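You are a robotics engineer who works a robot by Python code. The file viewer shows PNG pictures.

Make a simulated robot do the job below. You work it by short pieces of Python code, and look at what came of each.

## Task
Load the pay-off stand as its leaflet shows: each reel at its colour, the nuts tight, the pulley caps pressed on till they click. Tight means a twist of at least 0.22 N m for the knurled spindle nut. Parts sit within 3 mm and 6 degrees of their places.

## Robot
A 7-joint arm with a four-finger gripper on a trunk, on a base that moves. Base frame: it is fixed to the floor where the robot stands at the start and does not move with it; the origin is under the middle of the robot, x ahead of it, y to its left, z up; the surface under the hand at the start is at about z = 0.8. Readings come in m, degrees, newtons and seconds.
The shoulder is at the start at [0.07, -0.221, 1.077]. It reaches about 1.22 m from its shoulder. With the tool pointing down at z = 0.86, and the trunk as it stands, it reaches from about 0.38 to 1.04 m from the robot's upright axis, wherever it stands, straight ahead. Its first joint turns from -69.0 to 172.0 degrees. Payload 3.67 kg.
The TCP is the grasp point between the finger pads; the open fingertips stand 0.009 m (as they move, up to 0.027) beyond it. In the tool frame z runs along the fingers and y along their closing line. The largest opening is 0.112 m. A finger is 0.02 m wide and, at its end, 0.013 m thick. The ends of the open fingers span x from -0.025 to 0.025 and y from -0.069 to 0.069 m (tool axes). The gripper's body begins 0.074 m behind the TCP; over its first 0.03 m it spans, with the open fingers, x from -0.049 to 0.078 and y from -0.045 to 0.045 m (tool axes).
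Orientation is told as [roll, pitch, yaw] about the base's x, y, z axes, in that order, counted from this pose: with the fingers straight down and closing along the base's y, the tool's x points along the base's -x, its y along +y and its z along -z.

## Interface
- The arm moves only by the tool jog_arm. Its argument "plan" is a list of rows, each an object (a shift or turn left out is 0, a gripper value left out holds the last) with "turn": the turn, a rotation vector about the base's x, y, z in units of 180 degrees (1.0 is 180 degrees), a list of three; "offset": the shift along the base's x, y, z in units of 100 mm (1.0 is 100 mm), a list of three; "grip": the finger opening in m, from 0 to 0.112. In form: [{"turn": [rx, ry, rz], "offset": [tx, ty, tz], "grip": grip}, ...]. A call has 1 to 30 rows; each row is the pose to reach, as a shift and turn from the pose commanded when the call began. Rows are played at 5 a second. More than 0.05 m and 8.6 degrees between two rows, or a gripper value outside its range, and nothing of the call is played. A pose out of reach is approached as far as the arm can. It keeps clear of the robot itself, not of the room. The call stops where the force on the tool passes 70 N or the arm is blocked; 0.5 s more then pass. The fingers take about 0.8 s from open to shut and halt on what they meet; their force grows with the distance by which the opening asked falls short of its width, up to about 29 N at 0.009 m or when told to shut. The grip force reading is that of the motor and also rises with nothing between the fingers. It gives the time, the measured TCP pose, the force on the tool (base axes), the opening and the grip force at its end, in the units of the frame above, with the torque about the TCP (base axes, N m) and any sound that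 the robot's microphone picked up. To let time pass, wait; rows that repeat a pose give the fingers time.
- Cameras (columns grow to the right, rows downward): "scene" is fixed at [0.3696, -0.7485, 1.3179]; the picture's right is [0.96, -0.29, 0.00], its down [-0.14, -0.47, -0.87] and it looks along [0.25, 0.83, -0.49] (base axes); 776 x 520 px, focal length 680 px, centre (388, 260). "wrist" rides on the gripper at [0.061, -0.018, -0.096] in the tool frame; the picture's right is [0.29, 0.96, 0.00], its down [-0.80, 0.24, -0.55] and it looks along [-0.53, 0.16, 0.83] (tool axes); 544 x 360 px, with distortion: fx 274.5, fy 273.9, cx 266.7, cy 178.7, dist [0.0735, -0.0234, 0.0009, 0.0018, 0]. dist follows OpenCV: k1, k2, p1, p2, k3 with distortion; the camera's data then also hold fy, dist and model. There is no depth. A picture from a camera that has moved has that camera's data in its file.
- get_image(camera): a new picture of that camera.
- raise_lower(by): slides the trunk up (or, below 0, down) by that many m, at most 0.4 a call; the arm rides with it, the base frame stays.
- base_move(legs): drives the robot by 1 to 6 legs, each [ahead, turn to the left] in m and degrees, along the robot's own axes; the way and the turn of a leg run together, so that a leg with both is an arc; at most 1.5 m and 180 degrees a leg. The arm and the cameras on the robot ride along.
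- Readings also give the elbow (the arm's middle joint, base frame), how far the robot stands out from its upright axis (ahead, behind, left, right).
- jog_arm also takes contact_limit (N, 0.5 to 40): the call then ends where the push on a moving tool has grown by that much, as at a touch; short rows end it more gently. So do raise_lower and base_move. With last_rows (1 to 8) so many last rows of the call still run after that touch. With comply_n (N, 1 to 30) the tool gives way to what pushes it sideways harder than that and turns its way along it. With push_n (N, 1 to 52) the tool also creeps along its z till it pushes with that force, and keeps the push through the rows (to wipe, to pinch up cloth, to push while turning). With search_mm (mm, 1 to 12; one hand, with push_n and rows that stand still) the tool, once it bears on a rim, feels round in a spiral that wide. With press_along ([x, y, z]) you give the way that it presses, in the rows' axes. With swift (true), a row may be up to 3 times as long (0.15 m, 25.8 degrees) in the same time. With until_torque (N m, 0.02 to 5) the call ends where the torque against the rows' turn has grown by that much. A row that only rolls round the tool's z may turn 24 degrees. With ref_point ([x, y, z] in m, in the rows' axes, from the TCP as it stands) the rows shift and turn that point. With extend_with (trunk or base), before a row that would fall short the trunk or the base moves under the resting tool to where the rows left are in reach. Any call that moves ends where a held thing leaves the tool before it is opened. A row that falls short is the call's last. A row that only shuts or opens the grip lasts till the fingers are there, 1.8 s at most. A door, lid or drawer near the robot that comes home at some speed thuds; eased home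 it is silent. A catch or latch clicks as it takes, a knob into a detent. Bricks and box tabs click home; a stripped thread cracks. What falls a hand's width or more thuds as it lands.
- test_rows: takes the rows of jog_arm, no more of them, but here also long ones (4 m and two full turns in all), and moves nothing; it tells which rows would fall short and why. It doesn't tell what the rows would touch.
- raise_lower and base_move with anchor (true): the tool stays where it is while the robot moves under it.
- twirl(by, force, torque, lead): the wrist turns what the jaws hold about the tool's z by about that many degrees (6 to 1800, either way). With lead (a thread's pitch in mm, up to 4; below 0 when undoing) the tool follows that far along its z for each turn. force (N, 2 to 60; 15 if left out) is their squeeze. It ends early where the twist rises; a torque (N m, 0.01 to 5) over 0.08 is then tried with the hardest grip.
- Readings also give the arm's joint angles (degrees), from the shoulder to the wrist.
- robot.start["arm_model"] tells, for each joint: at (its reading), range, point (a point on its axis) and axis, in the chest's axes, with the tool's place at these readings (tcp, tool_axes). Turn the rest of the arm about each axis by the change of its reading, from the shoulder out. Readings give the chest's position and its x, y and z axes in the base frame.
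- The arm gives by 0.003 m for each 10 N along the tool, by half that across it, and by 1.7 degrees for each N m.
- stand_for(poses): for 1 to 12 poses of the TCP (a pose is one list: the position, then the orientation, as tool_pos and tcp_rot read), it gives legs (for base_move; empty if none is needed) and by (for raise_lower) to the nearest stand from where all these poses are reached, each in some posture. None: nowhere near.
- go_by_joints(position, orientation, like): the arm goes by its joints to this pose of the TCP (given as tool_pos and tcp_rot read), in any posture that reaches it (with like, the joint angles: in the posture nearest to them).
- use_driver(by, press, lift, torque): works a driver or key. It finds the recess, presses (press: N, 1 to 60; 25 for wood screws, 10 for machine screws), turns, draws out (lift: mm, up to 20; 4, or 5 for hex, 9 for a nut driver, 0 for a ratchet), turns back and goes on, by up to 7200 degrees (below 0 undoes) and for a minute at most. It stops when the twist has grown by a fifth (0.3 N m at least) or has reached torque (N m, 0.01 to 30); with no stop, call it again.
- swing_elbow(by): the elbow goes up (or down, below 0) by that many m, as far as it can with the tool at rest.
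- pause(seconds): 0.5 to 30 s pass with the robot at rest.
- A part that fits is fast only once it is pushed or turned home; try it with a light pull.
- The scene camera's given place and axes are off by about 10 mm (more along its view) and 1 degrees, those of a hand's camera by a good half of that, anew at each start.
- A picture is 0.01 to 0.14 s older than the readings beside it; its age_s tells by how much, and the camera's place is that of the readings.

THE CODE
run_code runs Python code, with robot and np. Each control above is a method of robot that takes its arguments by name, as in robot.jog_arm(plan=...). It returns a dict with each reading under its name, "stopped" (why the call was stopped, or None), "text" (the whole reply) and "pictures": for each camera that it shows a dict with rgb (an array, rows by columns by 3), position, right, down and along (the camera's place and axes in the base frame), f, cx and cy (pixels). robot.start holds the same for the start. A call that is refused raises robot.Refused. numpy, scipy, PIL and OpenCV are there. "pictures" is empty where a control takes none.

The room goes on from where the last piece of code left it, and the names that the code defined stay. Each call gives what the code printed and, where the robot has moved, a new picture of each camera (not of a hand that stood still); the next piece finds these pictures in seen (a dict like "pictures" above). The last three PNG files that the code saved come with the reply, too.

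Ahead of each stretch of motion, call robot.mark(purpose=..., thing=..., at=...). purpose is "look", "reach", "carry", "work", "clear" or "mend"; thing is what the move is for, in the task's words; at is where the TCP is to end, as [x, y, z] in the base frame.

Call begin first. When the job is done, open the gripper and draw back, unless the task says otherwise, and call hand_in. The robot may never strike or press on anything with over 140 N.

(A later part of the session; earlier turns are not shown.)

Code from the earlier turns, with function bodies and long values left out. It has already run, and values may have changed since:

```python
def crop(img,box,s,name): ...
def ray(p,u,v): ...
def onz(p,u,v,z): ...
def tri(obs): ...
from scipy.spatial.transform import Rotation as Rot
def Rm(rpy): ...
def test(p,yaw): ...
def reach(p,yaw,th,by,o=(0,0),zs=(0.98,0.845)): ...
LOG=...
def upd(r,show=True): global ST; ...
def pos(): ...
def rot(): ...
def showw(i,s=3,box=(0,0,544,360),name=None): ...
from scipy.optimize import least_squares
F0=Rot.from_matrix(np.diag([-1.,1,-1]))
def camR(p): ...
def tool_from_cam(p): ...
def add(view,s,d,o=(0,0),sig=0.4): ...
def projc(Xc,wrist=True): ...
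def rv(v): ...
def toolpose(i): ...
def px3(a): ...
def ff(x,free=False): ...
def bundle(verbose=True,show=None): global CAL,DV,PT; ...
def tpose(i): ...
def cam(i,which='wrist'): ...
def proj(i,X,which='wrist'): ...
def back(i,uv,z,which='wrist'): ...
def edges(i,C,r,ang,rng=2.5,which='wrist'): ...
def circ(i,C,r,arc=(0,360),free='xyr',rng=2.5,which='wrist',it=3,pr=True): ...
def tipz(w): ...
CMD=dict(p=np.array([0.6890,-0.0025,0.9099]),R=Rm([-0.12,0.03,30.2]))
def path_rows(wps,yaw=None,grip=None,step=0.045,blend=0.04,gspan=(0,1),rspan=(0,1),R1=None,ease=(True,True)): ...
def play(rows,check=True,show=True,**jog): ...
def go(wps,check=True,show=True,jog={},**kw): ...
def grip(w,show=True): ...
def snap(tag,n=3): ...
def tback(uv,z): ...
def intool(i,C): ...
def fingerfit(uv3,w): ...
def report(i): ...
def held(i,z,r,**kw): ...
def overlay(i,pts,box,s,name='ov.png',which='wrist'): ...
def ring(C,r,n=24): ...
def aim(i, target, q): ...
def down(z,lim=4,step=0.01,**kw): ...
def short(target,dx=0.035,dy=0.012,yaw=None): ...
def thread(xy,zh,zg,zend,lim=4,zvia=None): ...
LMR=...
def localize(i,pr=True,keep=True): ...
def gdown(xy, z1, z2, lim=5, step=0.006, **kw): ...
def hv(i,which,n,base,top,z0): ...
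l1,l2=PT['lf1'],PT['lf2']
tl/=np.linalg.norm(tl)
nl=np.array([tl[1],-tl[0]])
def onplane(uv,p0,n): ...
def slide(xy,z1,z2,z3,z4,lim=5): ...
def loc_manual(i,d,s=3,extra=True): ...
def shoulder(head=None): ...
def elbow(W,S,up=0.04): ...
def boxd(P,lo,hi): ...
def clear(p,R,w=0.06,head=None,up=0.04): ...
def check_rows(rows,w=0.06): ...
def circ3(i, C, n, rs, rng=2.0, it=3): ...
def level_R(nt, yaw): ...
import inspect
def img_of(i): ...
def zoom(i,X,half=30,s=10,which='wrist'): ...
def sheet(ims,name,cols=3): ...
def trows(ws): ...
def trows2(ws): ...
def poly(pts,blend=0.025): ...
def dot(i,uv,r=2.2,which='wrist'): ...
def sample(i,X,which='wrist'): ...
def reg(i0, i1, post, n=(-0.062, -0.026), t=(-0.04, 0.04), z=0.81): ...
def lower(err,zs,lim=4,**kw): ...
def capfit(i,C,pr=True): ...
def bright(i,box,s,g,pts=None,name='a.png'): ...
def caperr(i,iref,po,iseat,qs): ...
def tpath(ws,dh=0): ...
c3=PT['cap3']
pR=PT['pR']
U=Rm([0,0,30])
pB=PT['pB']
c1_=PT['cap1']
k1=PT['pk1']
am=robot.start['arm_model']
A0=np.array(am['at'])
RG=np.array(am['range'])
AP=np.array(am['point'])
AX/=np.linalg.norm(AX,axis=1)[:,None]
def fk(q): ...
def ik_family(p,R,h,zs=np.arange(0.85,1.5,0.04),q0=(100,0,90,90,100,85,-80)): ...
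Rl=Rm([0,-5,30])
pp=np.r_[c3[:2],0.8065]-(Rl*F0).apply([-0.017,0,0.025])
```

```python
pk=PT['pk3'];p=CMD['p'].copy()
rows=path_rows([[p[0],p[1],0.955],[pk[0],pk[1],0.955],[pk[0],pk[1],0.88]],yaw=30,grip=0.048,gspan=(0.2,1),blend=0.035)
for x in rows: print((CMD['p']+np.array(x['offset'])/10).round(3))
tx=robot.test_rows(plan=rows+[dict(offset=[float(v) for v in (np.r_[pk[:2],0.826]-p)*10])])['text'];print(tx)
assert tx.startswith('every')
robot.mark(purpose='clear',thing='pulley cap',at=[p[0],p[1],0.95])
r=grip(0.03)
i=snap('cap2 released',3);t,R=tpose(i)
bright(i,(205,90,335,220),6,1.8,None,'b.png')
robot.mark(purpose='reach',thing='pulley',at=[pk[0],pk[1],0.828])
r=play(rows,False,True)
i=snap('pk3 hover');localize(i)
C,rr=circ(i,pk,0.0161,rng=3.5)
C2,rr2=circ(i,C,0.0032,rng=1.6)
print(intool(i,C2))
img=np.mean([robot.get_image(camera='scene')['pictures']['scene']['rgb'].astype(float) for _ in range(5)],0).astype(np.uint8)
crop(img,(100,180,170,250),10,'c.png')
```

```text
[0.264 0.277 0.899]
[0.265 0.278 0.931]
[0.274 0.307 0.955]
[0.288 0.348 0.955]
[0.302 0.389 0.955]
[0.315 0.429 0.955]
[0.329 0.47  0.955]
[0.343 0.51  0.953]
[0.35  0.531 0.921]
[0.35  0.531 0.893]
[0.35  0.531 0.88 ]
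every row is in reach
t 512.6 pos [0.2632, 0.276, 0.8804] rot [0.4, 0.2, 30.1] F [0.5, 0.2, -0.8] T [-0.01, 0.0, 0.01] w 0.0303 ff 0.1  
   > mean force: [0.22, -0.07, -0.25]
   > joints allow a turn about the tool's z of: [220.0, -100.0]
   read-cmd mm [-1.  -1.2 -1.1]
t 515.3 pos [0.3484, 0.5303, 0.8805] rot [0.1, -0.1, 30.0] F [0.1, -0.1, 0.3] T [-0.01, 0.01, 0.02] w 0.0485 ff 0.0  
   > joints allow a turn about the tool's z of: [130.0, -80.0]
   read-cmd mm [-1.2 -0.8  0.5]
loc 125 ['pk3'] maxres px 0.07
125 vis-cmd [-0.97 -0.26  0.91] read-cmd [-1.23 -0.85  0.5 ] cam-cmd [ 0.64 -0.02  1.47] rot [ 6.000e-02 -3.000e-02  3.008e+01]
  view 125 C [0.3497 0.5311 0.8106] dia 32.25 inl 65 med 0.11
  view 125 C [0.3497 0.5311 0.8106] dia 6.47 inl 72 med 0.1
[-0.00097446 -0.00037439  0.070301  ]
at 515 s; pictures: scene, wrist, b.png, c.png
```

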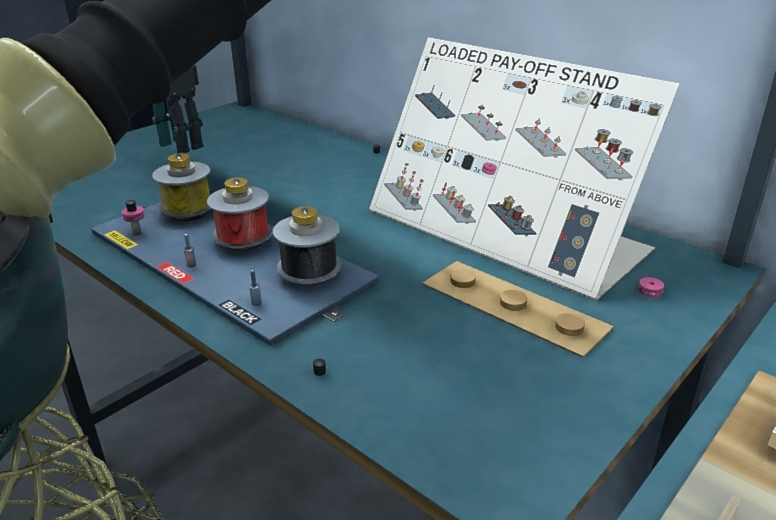

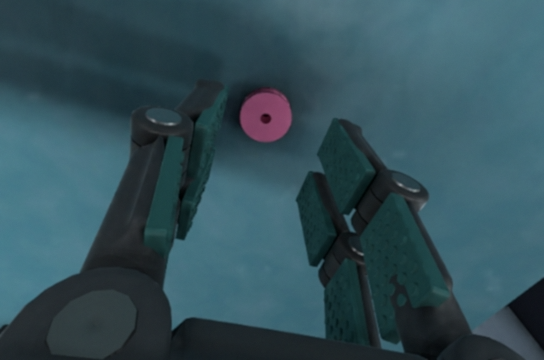

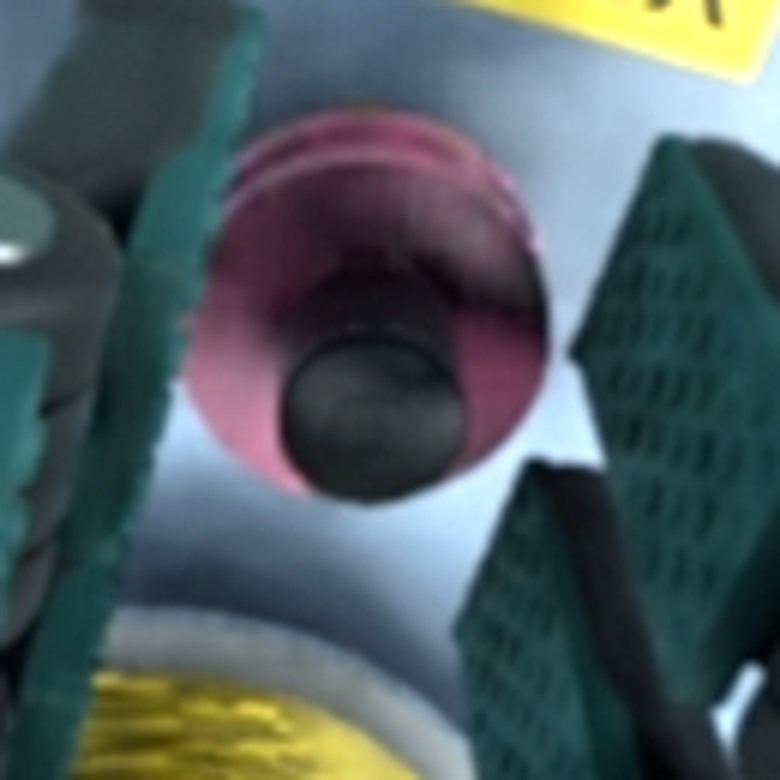

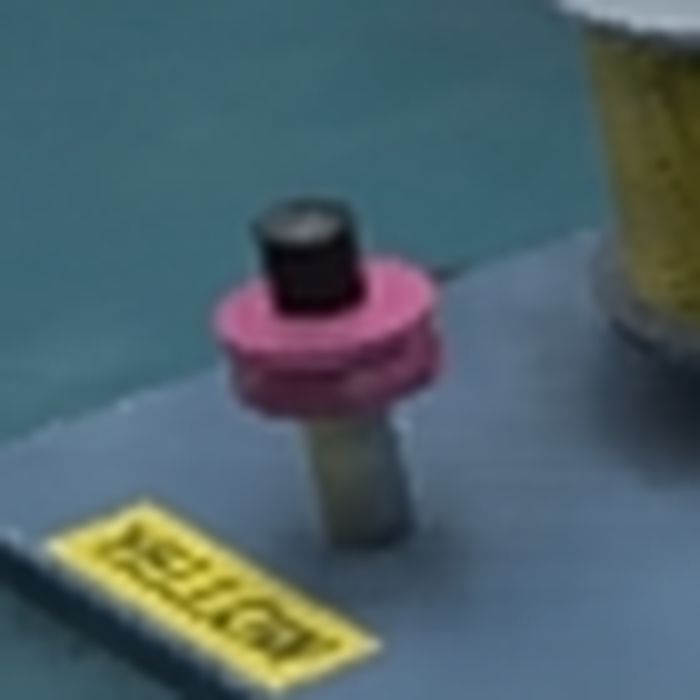

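```python
PT['pk3'][:2]=(C[:2]+C2[:2])/2
xy=aim(i,PT['pk3'],np.array([0,0,0.02]));print(xy)
r=go([[xy[0],xy[1],0.86],[xy[0],xy[1],0.8275]],step=0.022,blend=0.01)
r=grip(0.0)
LMR.pop('pk3')
i=snap('pk3 held')
t,R=tpose(i);zt=t[2]-PT['pk3'][2];print(t,zt)
q=held(i,zt,0.0032,rng=2);q2=held(i,zt,0.0161)
assert 0.028<r['gripper_width']<0.032 and np.abs(q[:2]).max()<0.0015
po=PT['pR'].copy()
robot.mark(purpose='carry',thing='pulley',at=[po[0],po[1],0.868])
s=short(po,0.014,0.004);Z=Rot.from_euler('z',16,degrees=True);s2=Z.apply([s[0],s[1],0.965])
p=CMD['p']
rows=path_rows([[p[0],p[1],0.965],s2],yaw=46,blend=0.05,rspan=(0.2,1))
for x in rows: print((CMD['p']+np.array(x['offset'])/10).round(3))
r=play(rows,True,True)
r=upd(robot.base_move(legs=[[0,-16]]));print(r['text'])
i=snap('pk3 after turn');t,R=toolpose(i);print(t)
q=held(i,zt,0.0032,rng=2);q2=held(i,zt,0.0161)
```

```text
[0.35065762 0.53137238]
t 516.5 pos [0.3503, 0.5307, 0.8272] rot [0.1, -0.1, 30.0] F [0.0, -0.4, 0.3] T [0.02, 0.02, 0.01] w 0.0485 ff 0.0  
   > joints allow a turn about the tool's z of: [140.0, -80.0]
   read-cmd mm [-0.4 -0.7 -0.3]
t 517.6 pos [0.35, 0.531, 0.8271] rot [0.1, -0.1, 30.0] F [1.2, -0.1, 1.2] T [-0.01, -0.01, -0.04] w 0.0304 ff 29.5  
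   > mean force: [0.21, 0.22, 0.03]
   > joints allow a turn about the tool's z of: [140.0, -80.0]
   read-cmd mm [-0.7 -0.4 -0.4]
[0.35055194 0.53091924 0.8276982 ] 0.017089655827218664
held [ 0.55 -0.23 17.09] dia 6.46
held [ 0.57 -0.23 17.09] dia 32.1
[0.351 0.531 0.844]
[0.351 0.531 0.874]
[0.351 0.531 0.915]
[0.348 0.519 0.952]
[0.342 0.482 0.965]
[0.335 0.442 0.965]
[0.328 0.402 0.965]
[0.321 0.362 0.965]
[0.314 0.322 0.965]
[0.306 0.282 0.965]
[0.302 0.255 0.965]
[0.3   0.243 0.965]
t 520.5 pos [0.2988, 0.2415, 0.9666] rot [0.1, 0.0, 46.4] F [0.4, 0.1, -0.9] T [-0.06, -0.01, -0.02] w 0.0304 ff 28.3  
   > joints allow a turn about the tool's z of: [310.0, -90.0]
   read-cmd mm [-0.9 -2.   1.6]
t 521.9 pos [0.3544, 0.1496, 0.9666] rot [0.0, 0.0, 30.2] F [0.3, 1.1, -0.1] T [-0.01, 0.03, -0.01] w 0.0304 ff 28.9  
time: 521.9
tool_pos: [0.3544, 0.1496, 0.9666]
tcp_rot: [0.0, 0.0, 30.2]
force: [0.3, 1.1, -0.1]
torque: [-0.01, 0.03, -0.01]
gripper_width: 0.0304
finger_force: 28.9
joint angles: [122.2, 15.5, 80.2, 134.2, 113.1, 68.8, -91.8]
elbow: [0.5405, -0.2638, 1.3479]
trunk travel left (down, up): [-0.528, 0.312]
robot x, y, heading: [-0.0029, -0.0011, 6.9]
stands out: [0.599, 0.28, 0.3, 0.413]
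chest position: [-0.0, 0.0007, 1.0795]
chest axes: [[0.9931, 0.117, -0.0002], [-0.117, 0.9931, -0.0002], [0.0002, 0.0002, 1.0]]
[0.35466515 0.14980603 0.96692616]
held [ 0.58 -0.21 17.09] dia 6.53
held [ 0.76 -0.13 17.09] dia 31.89
at 522 s; pictures: scene, wrist
```

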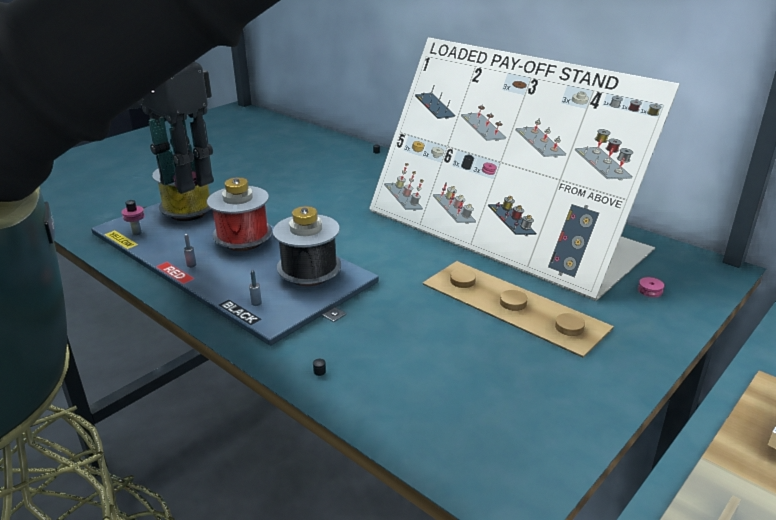

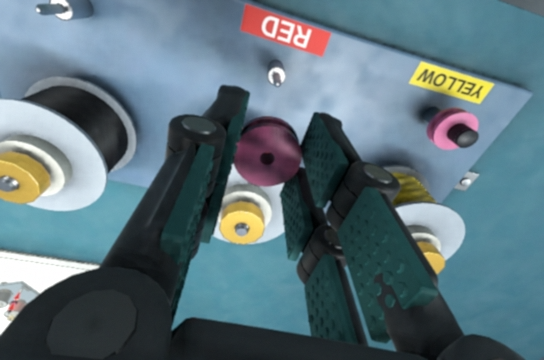

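```python
CMD['p']=np.array([0.3550,0.1510,0.9655]);CMD['R']=Rm([0,0,30])
iR=snap('pk3 short',5)
u0=proj(iR,po)[0];u=dot(iR,u0,1.8);tipv=back(iR,u[None],0.8613)[0];print(u0,u,tipv)
Cs,rs=circ(iR,np.r_[tipv[:2],0.8388],0.0065,arc=(120,300),rng=2.5)
uv=u0
overlay(iR,np.r_[ring(tipv,0.001),ring(np.r_[tipv[:2],0.8388],0.0065)],(int(uv[0])-25,int(uv[1])-35,int(uv[0])+25,int(uv[1])+15),14)
assert np.linalg.norm(Cs[:2]-tipv[:2])<0.0008
tipR=np.r_[(Cs[:2]+tipv[:2])/2,0.8613]
qn=np.array([0.00062,-0.0002,zt+0.0113])
xy=aim(iR,tipR,qn);print(xy)
r=go([[xy[0],xy[1],0.925],[xy[0],xy[1],0.8955]],step=0.03,blend=0.02)
i=snap('pk3 hover post')
d=reg(iR,i,tipR)
t,R=tpose(i);ax=t+R@qn;err=tipR[:2]+d-ax[:2];print('axis',ax.round(4),'err mm',(err*1e3).round(2))
uv=proj(i,tipR)[0]
bright(i,(int(uv[0])-50,int(uv[1])-70,int(uv[0])+50,int(uv[1])+30),7,1.5,np.r_[ring(np.r_[tipR[:2]+d,0.8388],0.0065),ring(np.r_[tipR[:2]+d,0.8096],0.0065)])
```

```text
[278.41976677  84.14248096] [277.20170758  83.95731057] [0.34165269 0.14718757 0.8613    ]
  view 128 C [0.3418 0.1471 0.8388] dia 13.11 inl 72 med 0.09
[0.3424925  0.14885688]
t 523.4 pos [0.3423, 0.1471, 0.8951] rot [0.0, 0.0, 30.2] F [0.4, -0.2, -0.1] T [0.0, -0.05, -0.01] w 0.0304 ff 29.4  
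   > joints allow a turn about the tool's z of: [310.0, -90.0]
   read-cmd mm [-0.2 -1.8 -0.4]
reg shift mm [-0.23  0.25] rms 11.6 std 49.2 n 4950
axis [0.3418 0.1473 0.8675] err mm [-0.28  0.14]
at 523 s; pictures: scene, wrist, ov.png, a.png
```

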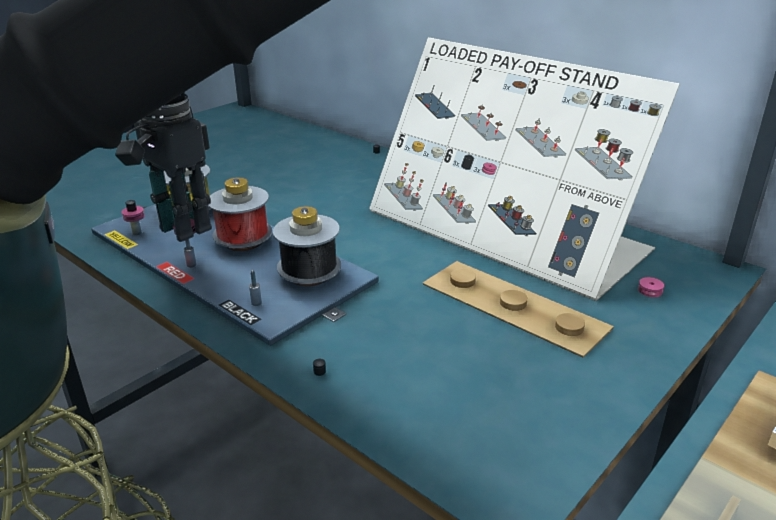

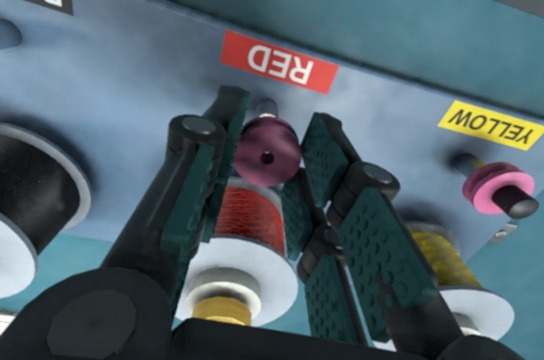

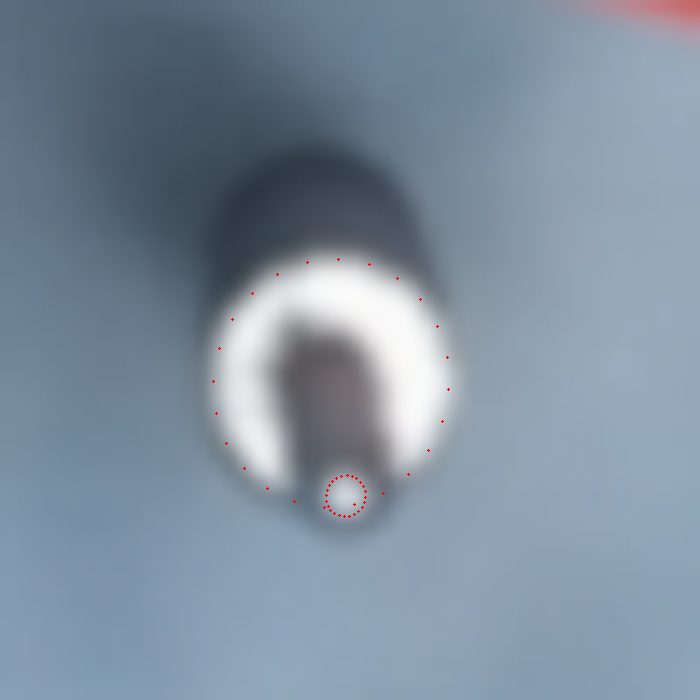

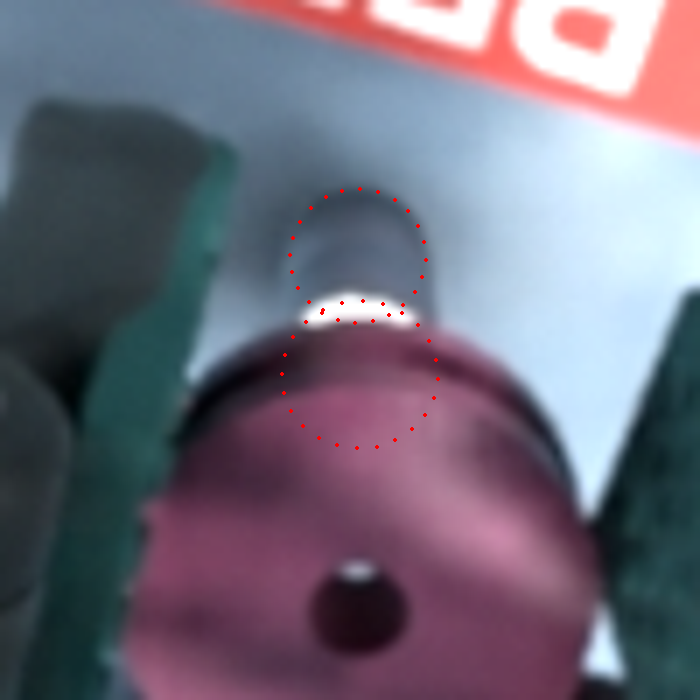

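```python
r=lower(err,[0.892,0.888,0.884,0.879,0.874,0.870,0.867,0.865,0.863],4)
iRseat=i=snap('pk3 on post');t,R=tpose(i);print(t,'pulley top',t[2]-zt)
qR=held(i,zt,0.0161)
c3=PT['cap3'];Rl=Rm([0,-5,30]);QC=np.array([-0.017,0,0.025])
pp=np.r_[c3[:2],0.8065]-(Rl*F0).apply(QC);print('grasp',pp)
hov=pp+np.r_[-nl*0.02,0.055]
p=CMD['p'].copy()
rows=path_rows([[p[0],p[1],0.962],[0.56,0.41,0.962],[hov[0]-0.01*nl[0],hov[1]-0.01*nl[1],0.93],hov],R1=Rl,grip=0.034,gspan=(0.3,1),rspan=(0.3,0.8),blend=0.04)
for x in rows:
    pq=CMD['p']+np.array(x['offset'])/10;Rq=Rot.from_rotvec(np.array(x['turn'])*180,degrees=True)*CMD['R'];print(pq.round(3),clear(pq,Rq,0.04))
print(robot.test_rows(plan=rows+[dict(offset=[float(v) for v in (pp-p)*10],turn=rows[-1]['turn'])])['text'])
print(clear(pp,Rl,0.034))
```

```text
t 525.6 pos [0.3418, 0.1477, 0.8685] rot [0.1, 0.0, 30.2] F [-0.5, 0.5, 0.8] T [-0.01, 0.01, 0.02] w 0.0304 ff 28.9 STOP stopped in row 9: the force on the tool changed by as much as was asked; the commanded pose now lies on the row's line, as far along as the tool got
   > joints allow a turn about the tool's z of: [300.0, -90.0]
   > stopped in row 9: the force on the tool changed by as much as was asked; the commanded pose now lies on the row's line, as far along as the tool got
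[0.34207996 0.1481523  0.86870391] pulley top 0.8516142558175002
held [ 0.67 -0.1  17.09] dia 31.9
grasp [0.71331014 0.51100021 0.82992322]
[0.342 0.149 0.886] {'arm': np.float64(0.339), 'grip': np.float64(0.297), 'wall': np.float64(0.51), 'low': np.float64(0.859), 'E': [0.61, -0.25, 1.14]}
[0.342 0.149 0.919] {'arm': np.float64(0.352), 'grip': np.float64(0.305), 'wall': np.float64(0.51), 'low': np.float64(0.8916), 'E': [0.61, -0.25, 1.16]}
[0.353 0.161 0.957] {'arm': np.float64(0.363), 'grip': np.float64(0.305), 'wall': np.float64(0.495), 'low': np.float64(0.9297), 'E': [0.6, -0.25, 1.18]}
[0.38  0.194 0.962] {'arm': np.float64(0.356), 'grip': np.float64(0.273), 'wall': np.float64(0.455), 'low': np.float64(0.935), 'E': [0.61, -0.23, 1.18]}
[0.408 0.228 0.962] {'arm': np.float64(0.337), 'grip': np.float64(0.241), 'wall': np.float64(0.414), 'low': np.float64(0.935), 'E': [0.61, -0.21, 1.18]}
[0.436 0.261 0.962] {'arm': np.float64(0.308), 'grip': np.float64(0.211), 'wall': np.float64(0.373), 'low': np.float64(0.9347), 'E': [0.61, -0.19, 1.18]}
[0.464 0.294 0.962] {'arm': np.float64(0.28), 'grip': np.float64(0.183), 'wall': np.float64(0.333), 'low': np.float64(0.9344), 'E': [0.6, -0.17, 1.18]}
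[0.491 0.328 0.962] {'arm': np.float64(0.254), 'grip': np.float64(0.161), 'wall': np.float64(0.293), 'low': np.float64(0.9341), 'E': [0.6, -0.14, 1.18]}
[0.519 0.361 0.962] {'arm': np.float64(0.229), 'grip': np.float64(0.146), 'wall': np.float64(0.253), 'low': np.float64(0.9338), 'E': [0.6, -0.12, 1.17]}
[0.548 0.394 0.961] {'arm': np.float64(0.205), 'grip': np.float64(0.138), 'wall': np.float64(0.212), 'low': np.float64(0.933), 'E': [0.59, -0.09, 1.17]}
[0.58  0.423 0.957] {'arm': np.float64(0.179), 'grip': np.float64(0.133), 'wall': np.float64(0.171), 'low': np.float64(0.928), 'E': [0.59, -0.07, 1.17]}
[0.615 0.447 0.948] {'arm': np.float64(0.153), 'grip': np.float64(0.128), 'wall': np.float64(0.129), 'low': np.float64(0.9191), 'E': [0.58, -0.05, 1.17]}
[0.651 0.471 0.939] {'arm': np.float64(0.128), 'grip': np.float64(0.13), 'wall': np.float64(0.087), 'low': np.float64(0.9102), 'E': [0.57, -0.02, 1.16]}
[0.683 0.493 0.923] {'arm': np.float64(0.105), 'grip': np.float64(0.132), 'wall': np.float64(0.047), 'low': np.float64(0.8936), 'E': [0.56, 0.01, 1.15]}
[0.694 0.499 0.898] {'arm': np.float64(0.09), 'grip': np.float64(0.133), 'wall': np.float64(0.035), 'low': np.float64(0.8686), 'E': [0.56, 0.02, 1.14]}
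[0.696 0.501 0.885] {'arm': np.float64(0.085), 'grip': np.float64(0.133), 'wall': np.float64(0.032), 'low': np.float64(0.8558), 'E': [0.56, 0.03, 1.13]}
every row is in reach
{'arm': np.float64(0.063), 'grip': np.float64(0.136), 'wall': np.float64(0.012), 'low': np.float64(0.8008), 'E': [0.55, 0.05, 1.1]}
at 526 s; pictures: scene, wrist
```

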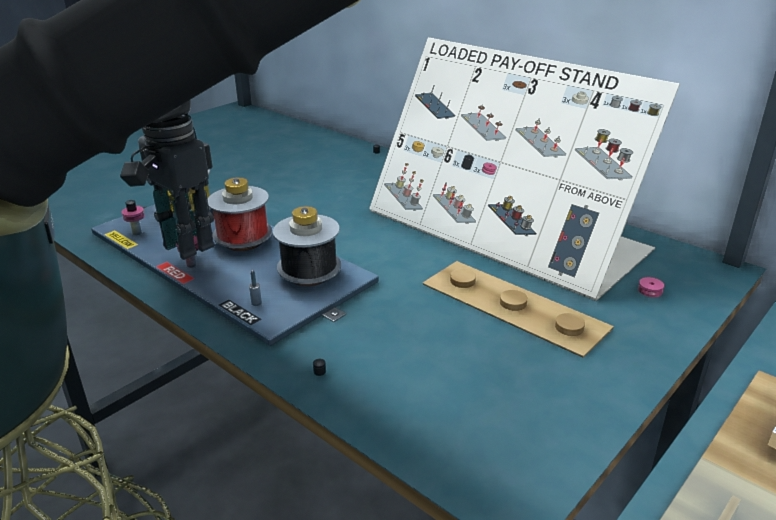

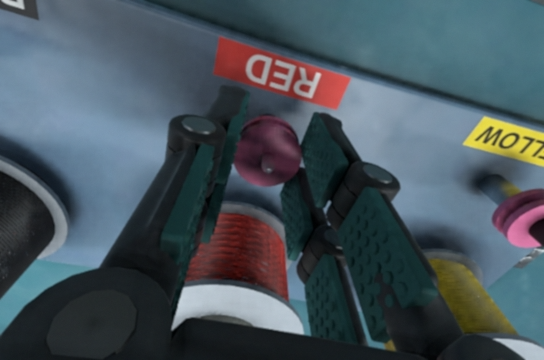

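```python
robot.mark(purpose='clear',thing='pulley',at=[p[0],p[1],0.955])
r=grip(0.046)
robot.mark(purpose='reach',thing='pulley cap',at=[float(v) for v in pp])
r=play(rows,False,True);print(r['text'])
i=snap('cap3 hover',5)
print(proj(i,c3))
# wall junction line as assumed
ln=np.array([np.r_[l1[:2]+nl*0.245+tl*tt,0.7995] for tt in np.arange(0.05,0.35,0.01)])
bright(i,(0,0,544,360),2,1.5,np.r_[ring(np.r_[c3[:2],0.8128],0.0072),ln])
```

```text
t 526.2 pos [0.3416, 0.1475, 0.8683] rot [0.1, 0.0, 30.2] F [-0.5, -0.3, -0.4] T [0.01, 0.01, -0.03] w 0.0455 ff 0.1  
   > mean force: [-0.63, -0.03, 0.24]
   > joints allow a turn about the tool's z of: [300.0, -90.0]
   read-cmd mm [-0.6 -1.5 -0.3]
t 530.0 pos [0.6958, 0.5004, 0.8835] rot [0.1, -4.9, 30.2] F [-0.6, 0.3, 0.1] T [0.01, -0.01, 0.0] w 0.0337 ff 0.1  
   > joints allow a turn about the tool's z of: [310.0, -40.0]
   read-cmd mm [-0.4 -0.3 -1.4]
time: 530.0
tool_pos: [0.6958, 0.5004, 0.8835]
tcp_rot: [0.1, -4.9, 30.2]
force: [-0.6, 0.3, 0.1]
torque: [0.01, -0.01, 0.0]
gripper_width: 0.0337
finger_force: 0.1
joint angles: [102.9, -17.6, 72.9, 57.2, 108.3, 76.3, -131.6]
elbow: [0.5449, 0.0349, 1.178]
joints allow a turn about the tool's z of: [310.0, -40.0]
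trunk travel left (down, up): [-0.528, 0.312]
robot x, y, heading: [-0.0029, -0.0011, 7.0]
stands out: [0.795, 0.28, 0.46, 0.306]
chest position: [-0.0, 0.0006, 1.0797]
chest axes: [[0.993, 0.1181, -0.0002], [-0.1181, 0.993, 0.0], [0.0002, 0.0, 1.0]]
[[252.98412776 158.2423755 ]]
at 530 s; pictures: scene, wrist, a.png
```

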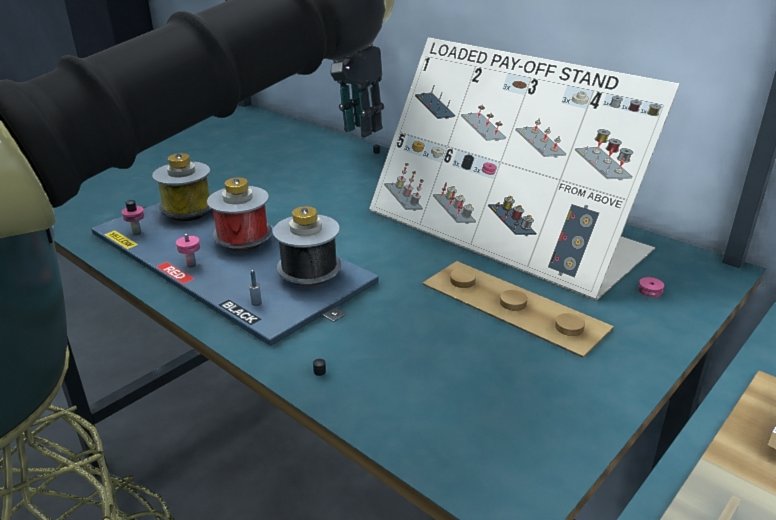

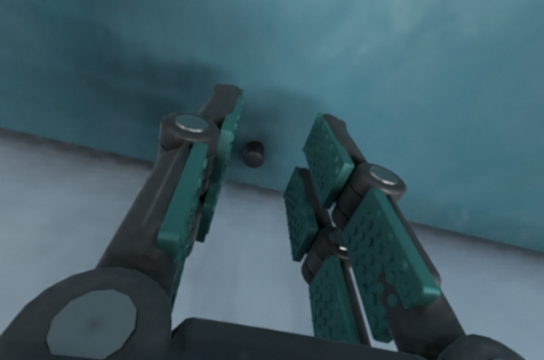

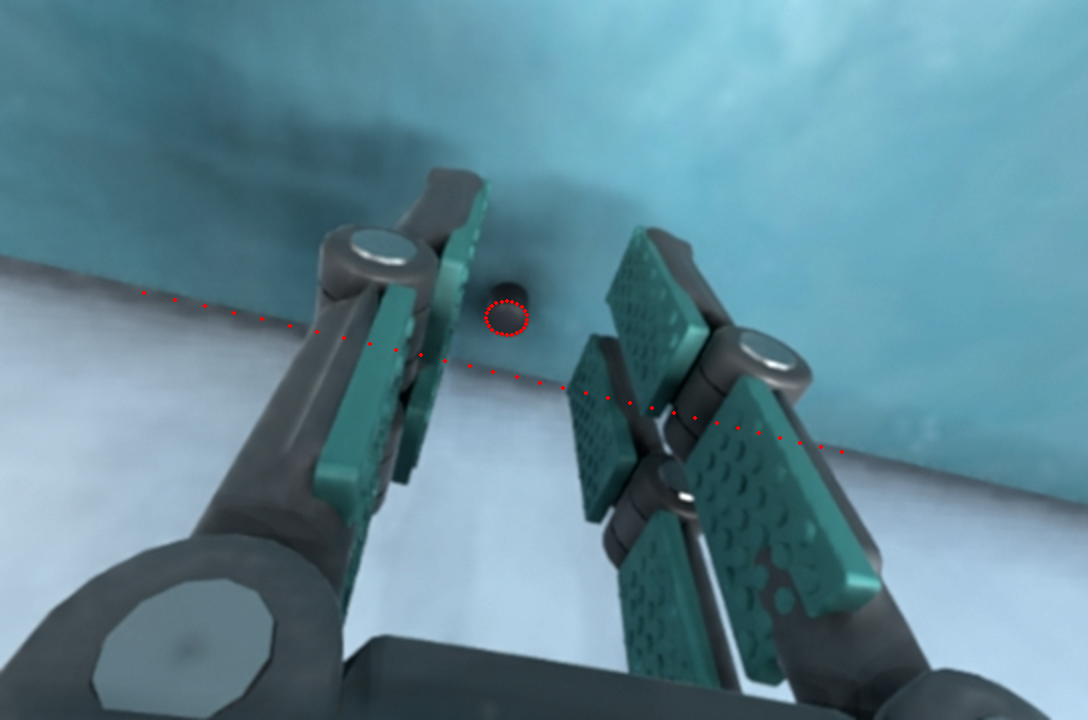

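```python
C1,r1=circ(i,np.r_[c3[:2],0.8128],0.0072,rng=1.8)
C1b,_=circ(i,C1,0.0072,free='xy',rng=1.5)
uv=proj(i,C1)[0]
bright(i,(int(uv[0])-18,int(uv[1])-22,int(uv[0])+18,int(uv[1])+14),20,2.5,np.r_[ring(C1,r1),ring(C1-[0,0,0.0133],0.0075)])
# junction: colour change along n
for tt in (0.03,0.06,0.18,0.19,0.36,0.40):
    ns=np.arange(0.225,0.262,0.0005);X=np.array([np.r_[l1[:2]+nl*n_+tl*tt,0.7995] for n_ in ns]);S,ok=sample(i,X)
    if not ok.all(): continue
    ch=(S[:,1]-S[:,0])/S.sum(1);mid=(ch[:8].mean()+ch[-8:].mean())/2;print(tt,ns[np.argmax(ch<mid)].round(4),ch[:8].mean().round(3),ch[-8:].mean().round(3))
print('cap n',(C1-l1)[:2]@nl)
```

```text
view 131 C [0.7301 0.521  0.8128] dia 14.25 inl 59 med 0.11
  view 131 C [0.7301 0.5209 0.8128] dia 14.4 inl 62 med 0.21
0.03 0.2425 0.142 0.041
0.06 0.243 0.142 0.043
0.18 0.244 0.116 0.057
0.19 0.243 0.143 0.057
0.36 0.243 0.149 0.052
0.4 0.243 0.147 0.054
cap n 0.20917041648505802
at 530 s; pictures: a.png
```

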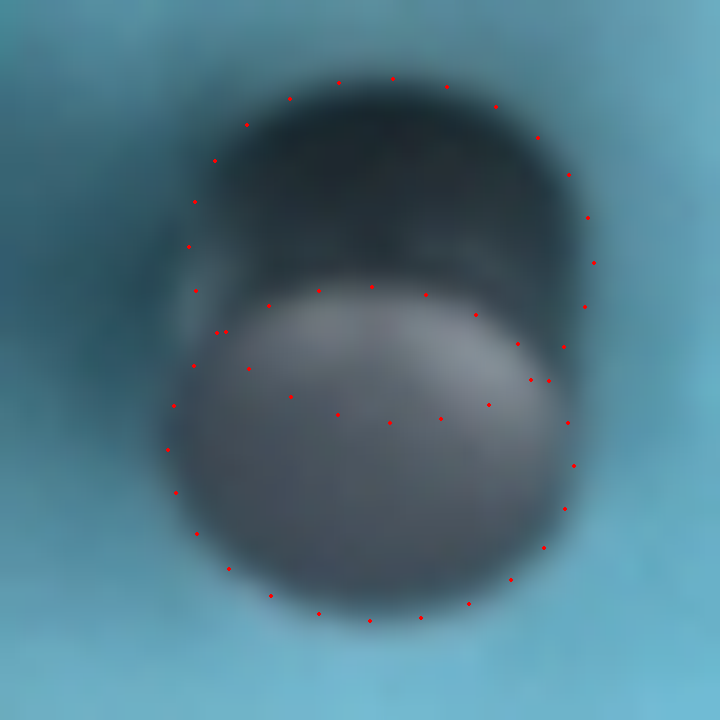

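```python
PT['cap3']=np.r_[C1[:2],0.8128];c3=PT['cap3']
Rl=Rm([0,-4,30]);QC=np.array([-0.0175,0,0.0225])
t,R=tpose(i);off=t-CMD['p'];print('pose-cmd',(off*1e3).round(2))
pp=np.r_[c3[:2],0.8085]-(Rl*F0).apply(QC);print(pp,clear(pp,Rl,0.03))
tg=pp-off*[1,1,0.5]
r=go([tg+np.r_[-nl*0.003,0.022]],R1=Rl,grip=0.03,step=0.02,ease=(True,False))
r=go([tg+[0,0,0.010],tg],step=0.007,blend=0.004,ease=(False,False),jog=dict(contact_limit=4))
i=snap('cap3 low',5);t,R=tpose(i)
C1,r1=circ(i,c3,0.0072,rng=2.5);print(t,intool(i,C1),clear(t,Rot.from_matrix(R)*F0.inv(),0.03))
uv=proj(i,c3)[0]
bright(i,(int(uv[0])-50,int(uv[1])-50,int(uv[0])+50,int(uv[1])+40),8,2.5,ring(C1,r1))
```

```text
pose-cmd [-0.29 -0.47 -1.24]
[0.71364587 0.51143943 0.82972445] {'arm': np.float64(0.062), 'grip': np.float64(0.137), 'wall': np.float64(0.01), 'low': np.float64(0.801), 'E': [0.54, 0.05, 1.1]}
t 531.1 pos [0.7118, 0.5091, 0.8512] rot [-0.1, -3.7, 30.0] F [-0.8, -0.3, -0.1] T [0.03, -0.03, -0.05] w 0.0298 ff 0.0  
   > joints allow a turn about the tool's z of: [310.0, -30.0]
   read-cmd mm [ 0.4 -1.3 -1.1]
t 532.3 pos [0.7128, 0.5108, 0.8285] rot [-0.2, -3.7, 30.0] F [-0.4, -0.3, 0.6] T [-0.01, -0.02, -0.05] w 0.0298 ff 0.1  
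   > joints allow a turn about the tool's z of: [310.0, -30.0]
   read-cmd mm [-1.1 -1.1 -1.8]
  view 132 C [0.7307 0.5213 0.8128] dia 14.06 inl 47 med 0.19
[0.712811   0.51125972 0.82981705] [-0.01938107 -0.00019621  0.01830978] {'arm': np.float64(0.063), 'grip': np.float64(0.138), 'wall': np.float64(0.011), 'low': np.float64(0.8012), 'E': [0.54, 0.05, 1.1]}
at 532 s; pictures: scene, wrist, a.png
```

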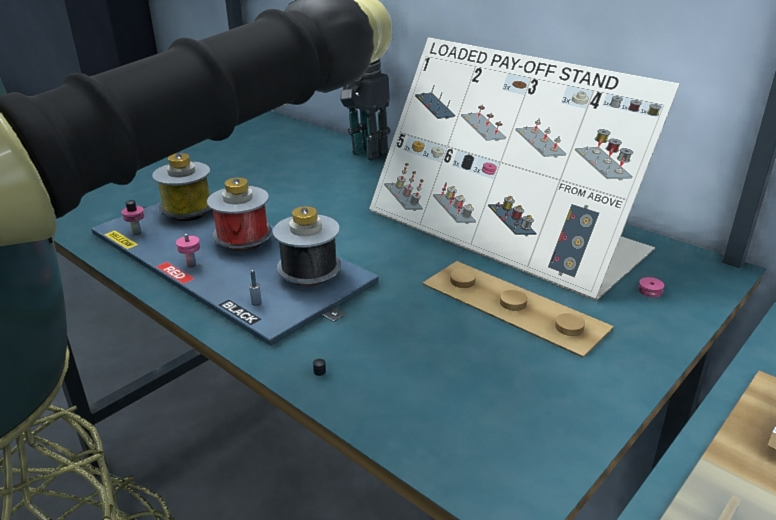

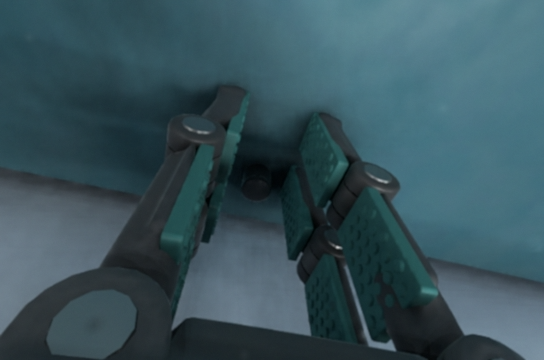

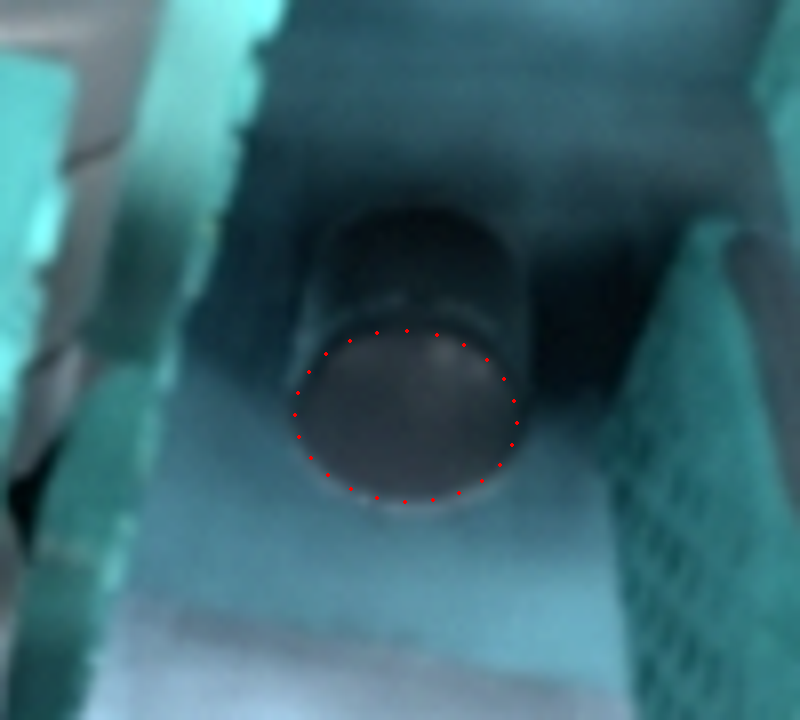

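```python
iC3open=i;C3top=C1.copy()
off=[float(nl[0]*0.015),float(nl[1]*0.015),0.0]
r=play([dict(offset=off,grip=0.022),dict(offset=off,grip=0.0),dict(offset=off,grip=0.0),dict(offset=off,grip=0.0)],False,True)
iC3=i=snap('cap3 held',5);t,R=tpose(i);print(t,r['gripper_width'],intool(i,C3top))
Ch,rh=circ(i,C3top,0.0072,free='xy',arc=(-20,170),rng=2);print(intool(i,Ch))
uv=proj(i,c3)[0]
bright(i,(int(uv[0])-50,int(uv[1])-50,int(uv[0])+50,int(uv[1])+40),8,2.5,np.r_[ring(Ch,0.0072),ring(Ch-[0,0,0.0133],0.0075)])
```

```text
t 533.5 pos [0.7137, 0.5118, 0.8303] rot [-0.2, -3.7, 30.0] F [0.5, -0.4, -0.7] T [0.01, 0.04, -0.02] w 0.0149 ff 28.8  
   > mean force: [-0.02, 0.12, -0.16]
   > joints allow a turn about the tool's z of: [310.0, -30.0]
   read-cmd mm [-1.5 -0.9 -0. ]
[0.71423845 0.51136814 0.83008291] 0.0149 [-0.01808445  0.00042902  0.0184825 ]
  view 133 C [0.7308 0.5208 0.8128] dia 14.4 inl 65 med 0.12
[-1.78918415e-02 -4.65759156e-05  1.84715283e-02]
at 534 s; pictures: scene, wrist, a.png
```

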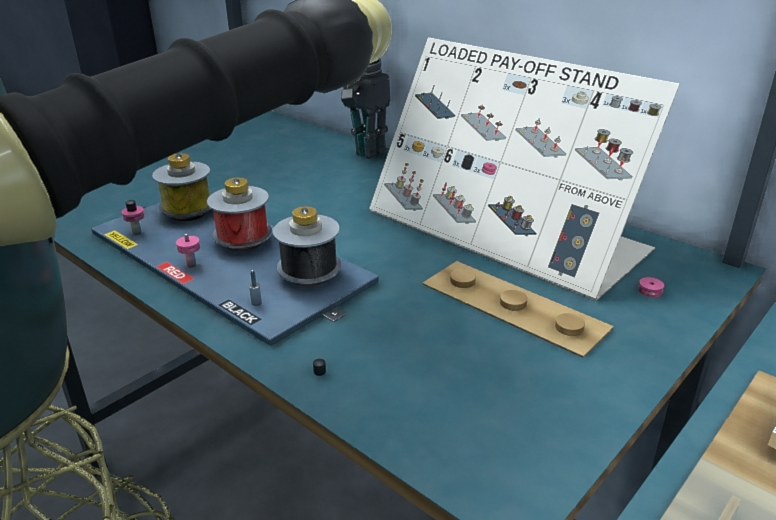

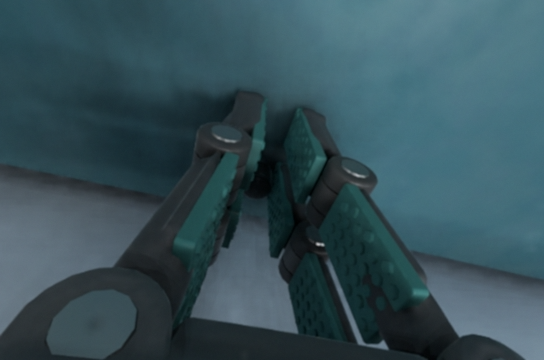

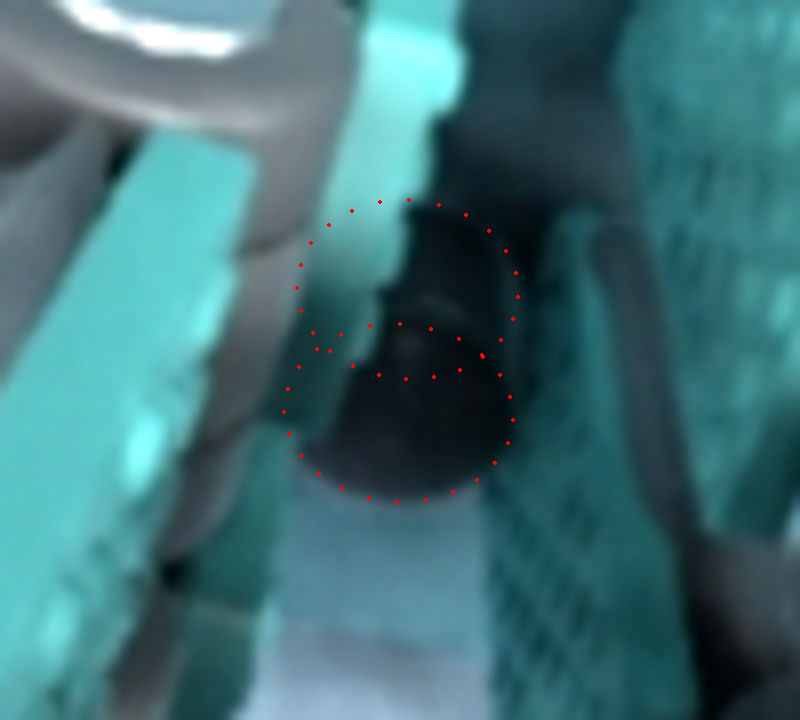

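```python
qtop=intool(i,Ch);qc=intool(i,Ch-[0,0,0.0133]);print(qtop,qc)
Rl=Rm([-0.1,-3.75,30])
hov=np.r_[tipR[:2],0.8675]-(Rl*F0).apply(qc)+[0.0005,0.0012,0]
robot.mark(purpose='carry',thing='pulley cap',at=[float(hov[0]),float(hov[1]),float(hov[2]-0.016)])
p=CMD['p'].copy()
rows=path_rows([p+np.r_[-nl*0.012,0.05],[0.60,0.43,0.962],[hov[0],hov[1],0.968],hov],R1=Rl,blend=0.04)
for x in rows:
    pq=CMD['p']+np.array(x['offset'])/10;Rq=Rot.from_rotvec(np.array(x['turn'])*180,degrees=True)*CMD['R'];k=clear(pq,Rq,0.02);print(pq.round(3),k['arm'],k['wall'])
r=play(rows,True,True)
i=snap('cap3 hover post',5)
t,R=tpose(i);Ch2,_=circ(i,t+R@qtop,0.0072,free='xy',arc=(-20,170),rng=2);print(intool(i,Ch2))
e=caperr(i,iR,tipR,iRseat,qR)
d=reg(iR,i,tipR)
uv=proj(i,t+R@qc)[0]
bright(i,(int(uv[0])-50,int(uv[1])-70,int(uv[0])+50,int(uv[1])+40),8,1.8,np.r_[ring(t+R@qtop,0.0072),ring(t+R@qc,0.0075),ring(np.r_[tipR[:2]+d,0.850],0.0161),ring(np.r_[tipR[:2]+d,0.850],0.003)])
```

```text
[-1.78918415e-02 -4.65759156e-05  1.84715283e-02] [-1.70368420e-02 -6.54827366e-06  3.17439574e-02]
[0.712 0.511 0.847] 0.068 0.012
[0.7   0.503 0.876] 0.079 0.026
[0.674 0.484 0.904] 0.099 0.058
[0.644 0.462 0.927] 0.123 0.095
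[0.615 0.44  0.949] 0.152 0.132
[0.584 0.412 0.961] 0.179 0.172
[0.554 0.381 0.963] 0.204 0.214
[0.524 0.35  0.964] 0.231 0.256
[0.495 0.318 0.964] 0.26 0.298
[0.465 0.287 0.965] 0.29 0.339
[0.435 0.255 0.966] 0.321 0.381
[0.406 0.224 0.966] 0.35 0.423
[0.376 0.192 0.967] 0.357 0.464
[0.346 0.161 0.967] 0.365 0.506
[0.326 0.14  0.939] 0.358 0.534
[0.326 0.139 0.911] 0.347 0.535
[0.326 0.139 0.898] 0.342 0.535
t 537.4 pos [0.3246, 0.1369, 0.8977] rot [-0.2, -3.8, 30.0] F [0.0, -0.7, -0.1] T [0.0, -0.01, 0.02] w 0.0149 ff 28.5  
   > joints allow a turn about the tool's z of: [310.0, -90.0]
   read-cmd mm [-1.1 -2.  -0.4]
  view 134 C [0.3418 0.1466 0.8814] dia 14.4 inl 47 med 0.15
[-1.82540825e-02 -3.01656665e-06  1.84948777e-02]
reg shift mm [0.08 0.27] rms 9.9 std 49.2 n 4950
reg shift mm [ 0.36 -0.83] rms 10.5 std 38.9 n 7335
cap bottom [0.3415 0.1463 0.8681] err [0.28 1.07] [0.37 0.56]
reg shift mm [0.08 0.27] rms 9.9 std 49.2 n 4950
at 537 s; pictures: scene, wrist, a.png
```

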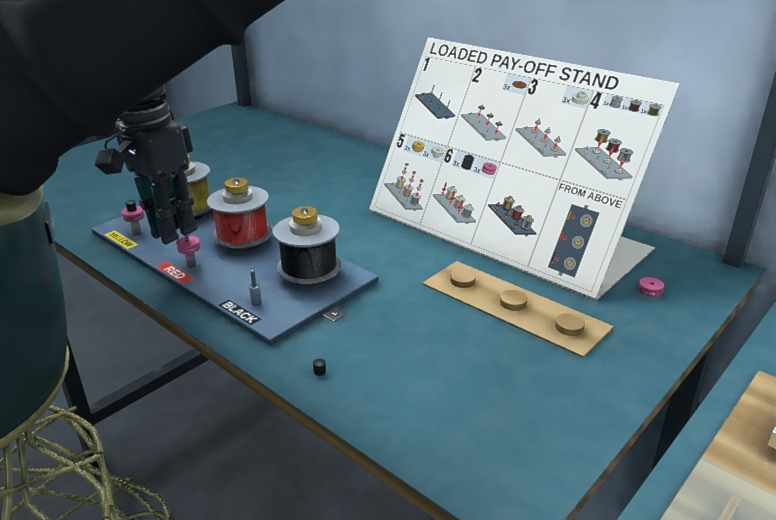

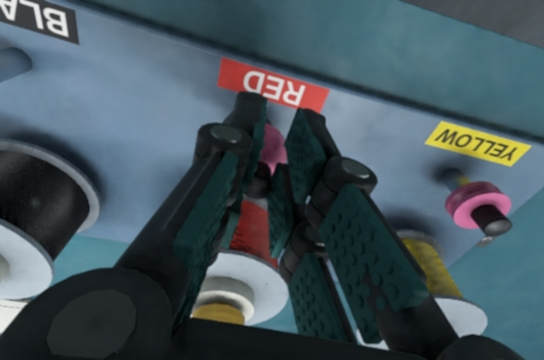

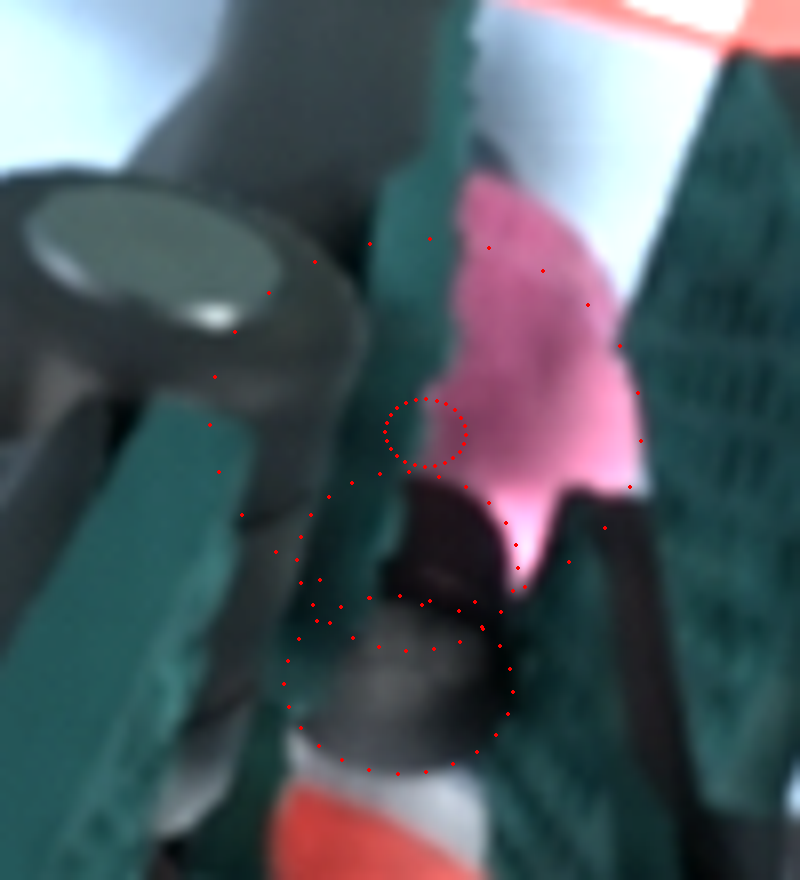

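```python
r=lower(e*0.8-nl*0.0002,[0.895,0.892,0.8895,0.887,0.885,0.883,0.881,0.879,0.877],5)
i=snap('cap3 touch',3);e=caperr(i,iR,tipR,iRseat,qR)
t,R=tpose(i);Ch2,_=circ(i,t+R@qtop,0.0072,free='xy',arc=(-20,170),rng=2);print(intool(i,Ch2))
uv=proj(i,t+R@qc)[0]
bright(i,(int(uv[0])-50,int(uv[1])-70,int(uv[0])+50,int(uv[1])+40),6,1.8,np.r_[ring(t+R@qtop,0.0072),ring(t+R@qc,0.0075)])
```

```text
t 539.4 pos [0.326, 0.1375, 0.8835] rot [-0.2, -3.8, 30.0] F [0.7, -0.4, 0.5] T [0.0, 0.0, 0.01] w 0.0149 ff 28.9 STOP stopped in row 7: the force on the tool changed by as much as was asked; the commanded pose now lies on the row's line, as far along as the tool got
   > joints allow a turn about the tool's z of: [310.0, -90.0]
   > stopped in row 7: the force on the tool changed by as much as was asked; the commanded pose now lies on the row's line, as far along as the tool got
reg shift mm [0.34 0.31] rms 14.8 std 49.2 n 4950
reg shift mm [ 0.65 -0.78] rms 11.1 std 38.9 n 7335
cap bottom [0.3416 0.1472 0.8534] err [0.49 0.23] [ 0.62 -0.27]
  view 135 C [0.3412 0.1474 0.8667] dia 14.4 inl 36 med 0.37
[-0.01770172  0.00021216  0.0184583 ]
at 539 s; pictures: scene, wrist, a.png
```

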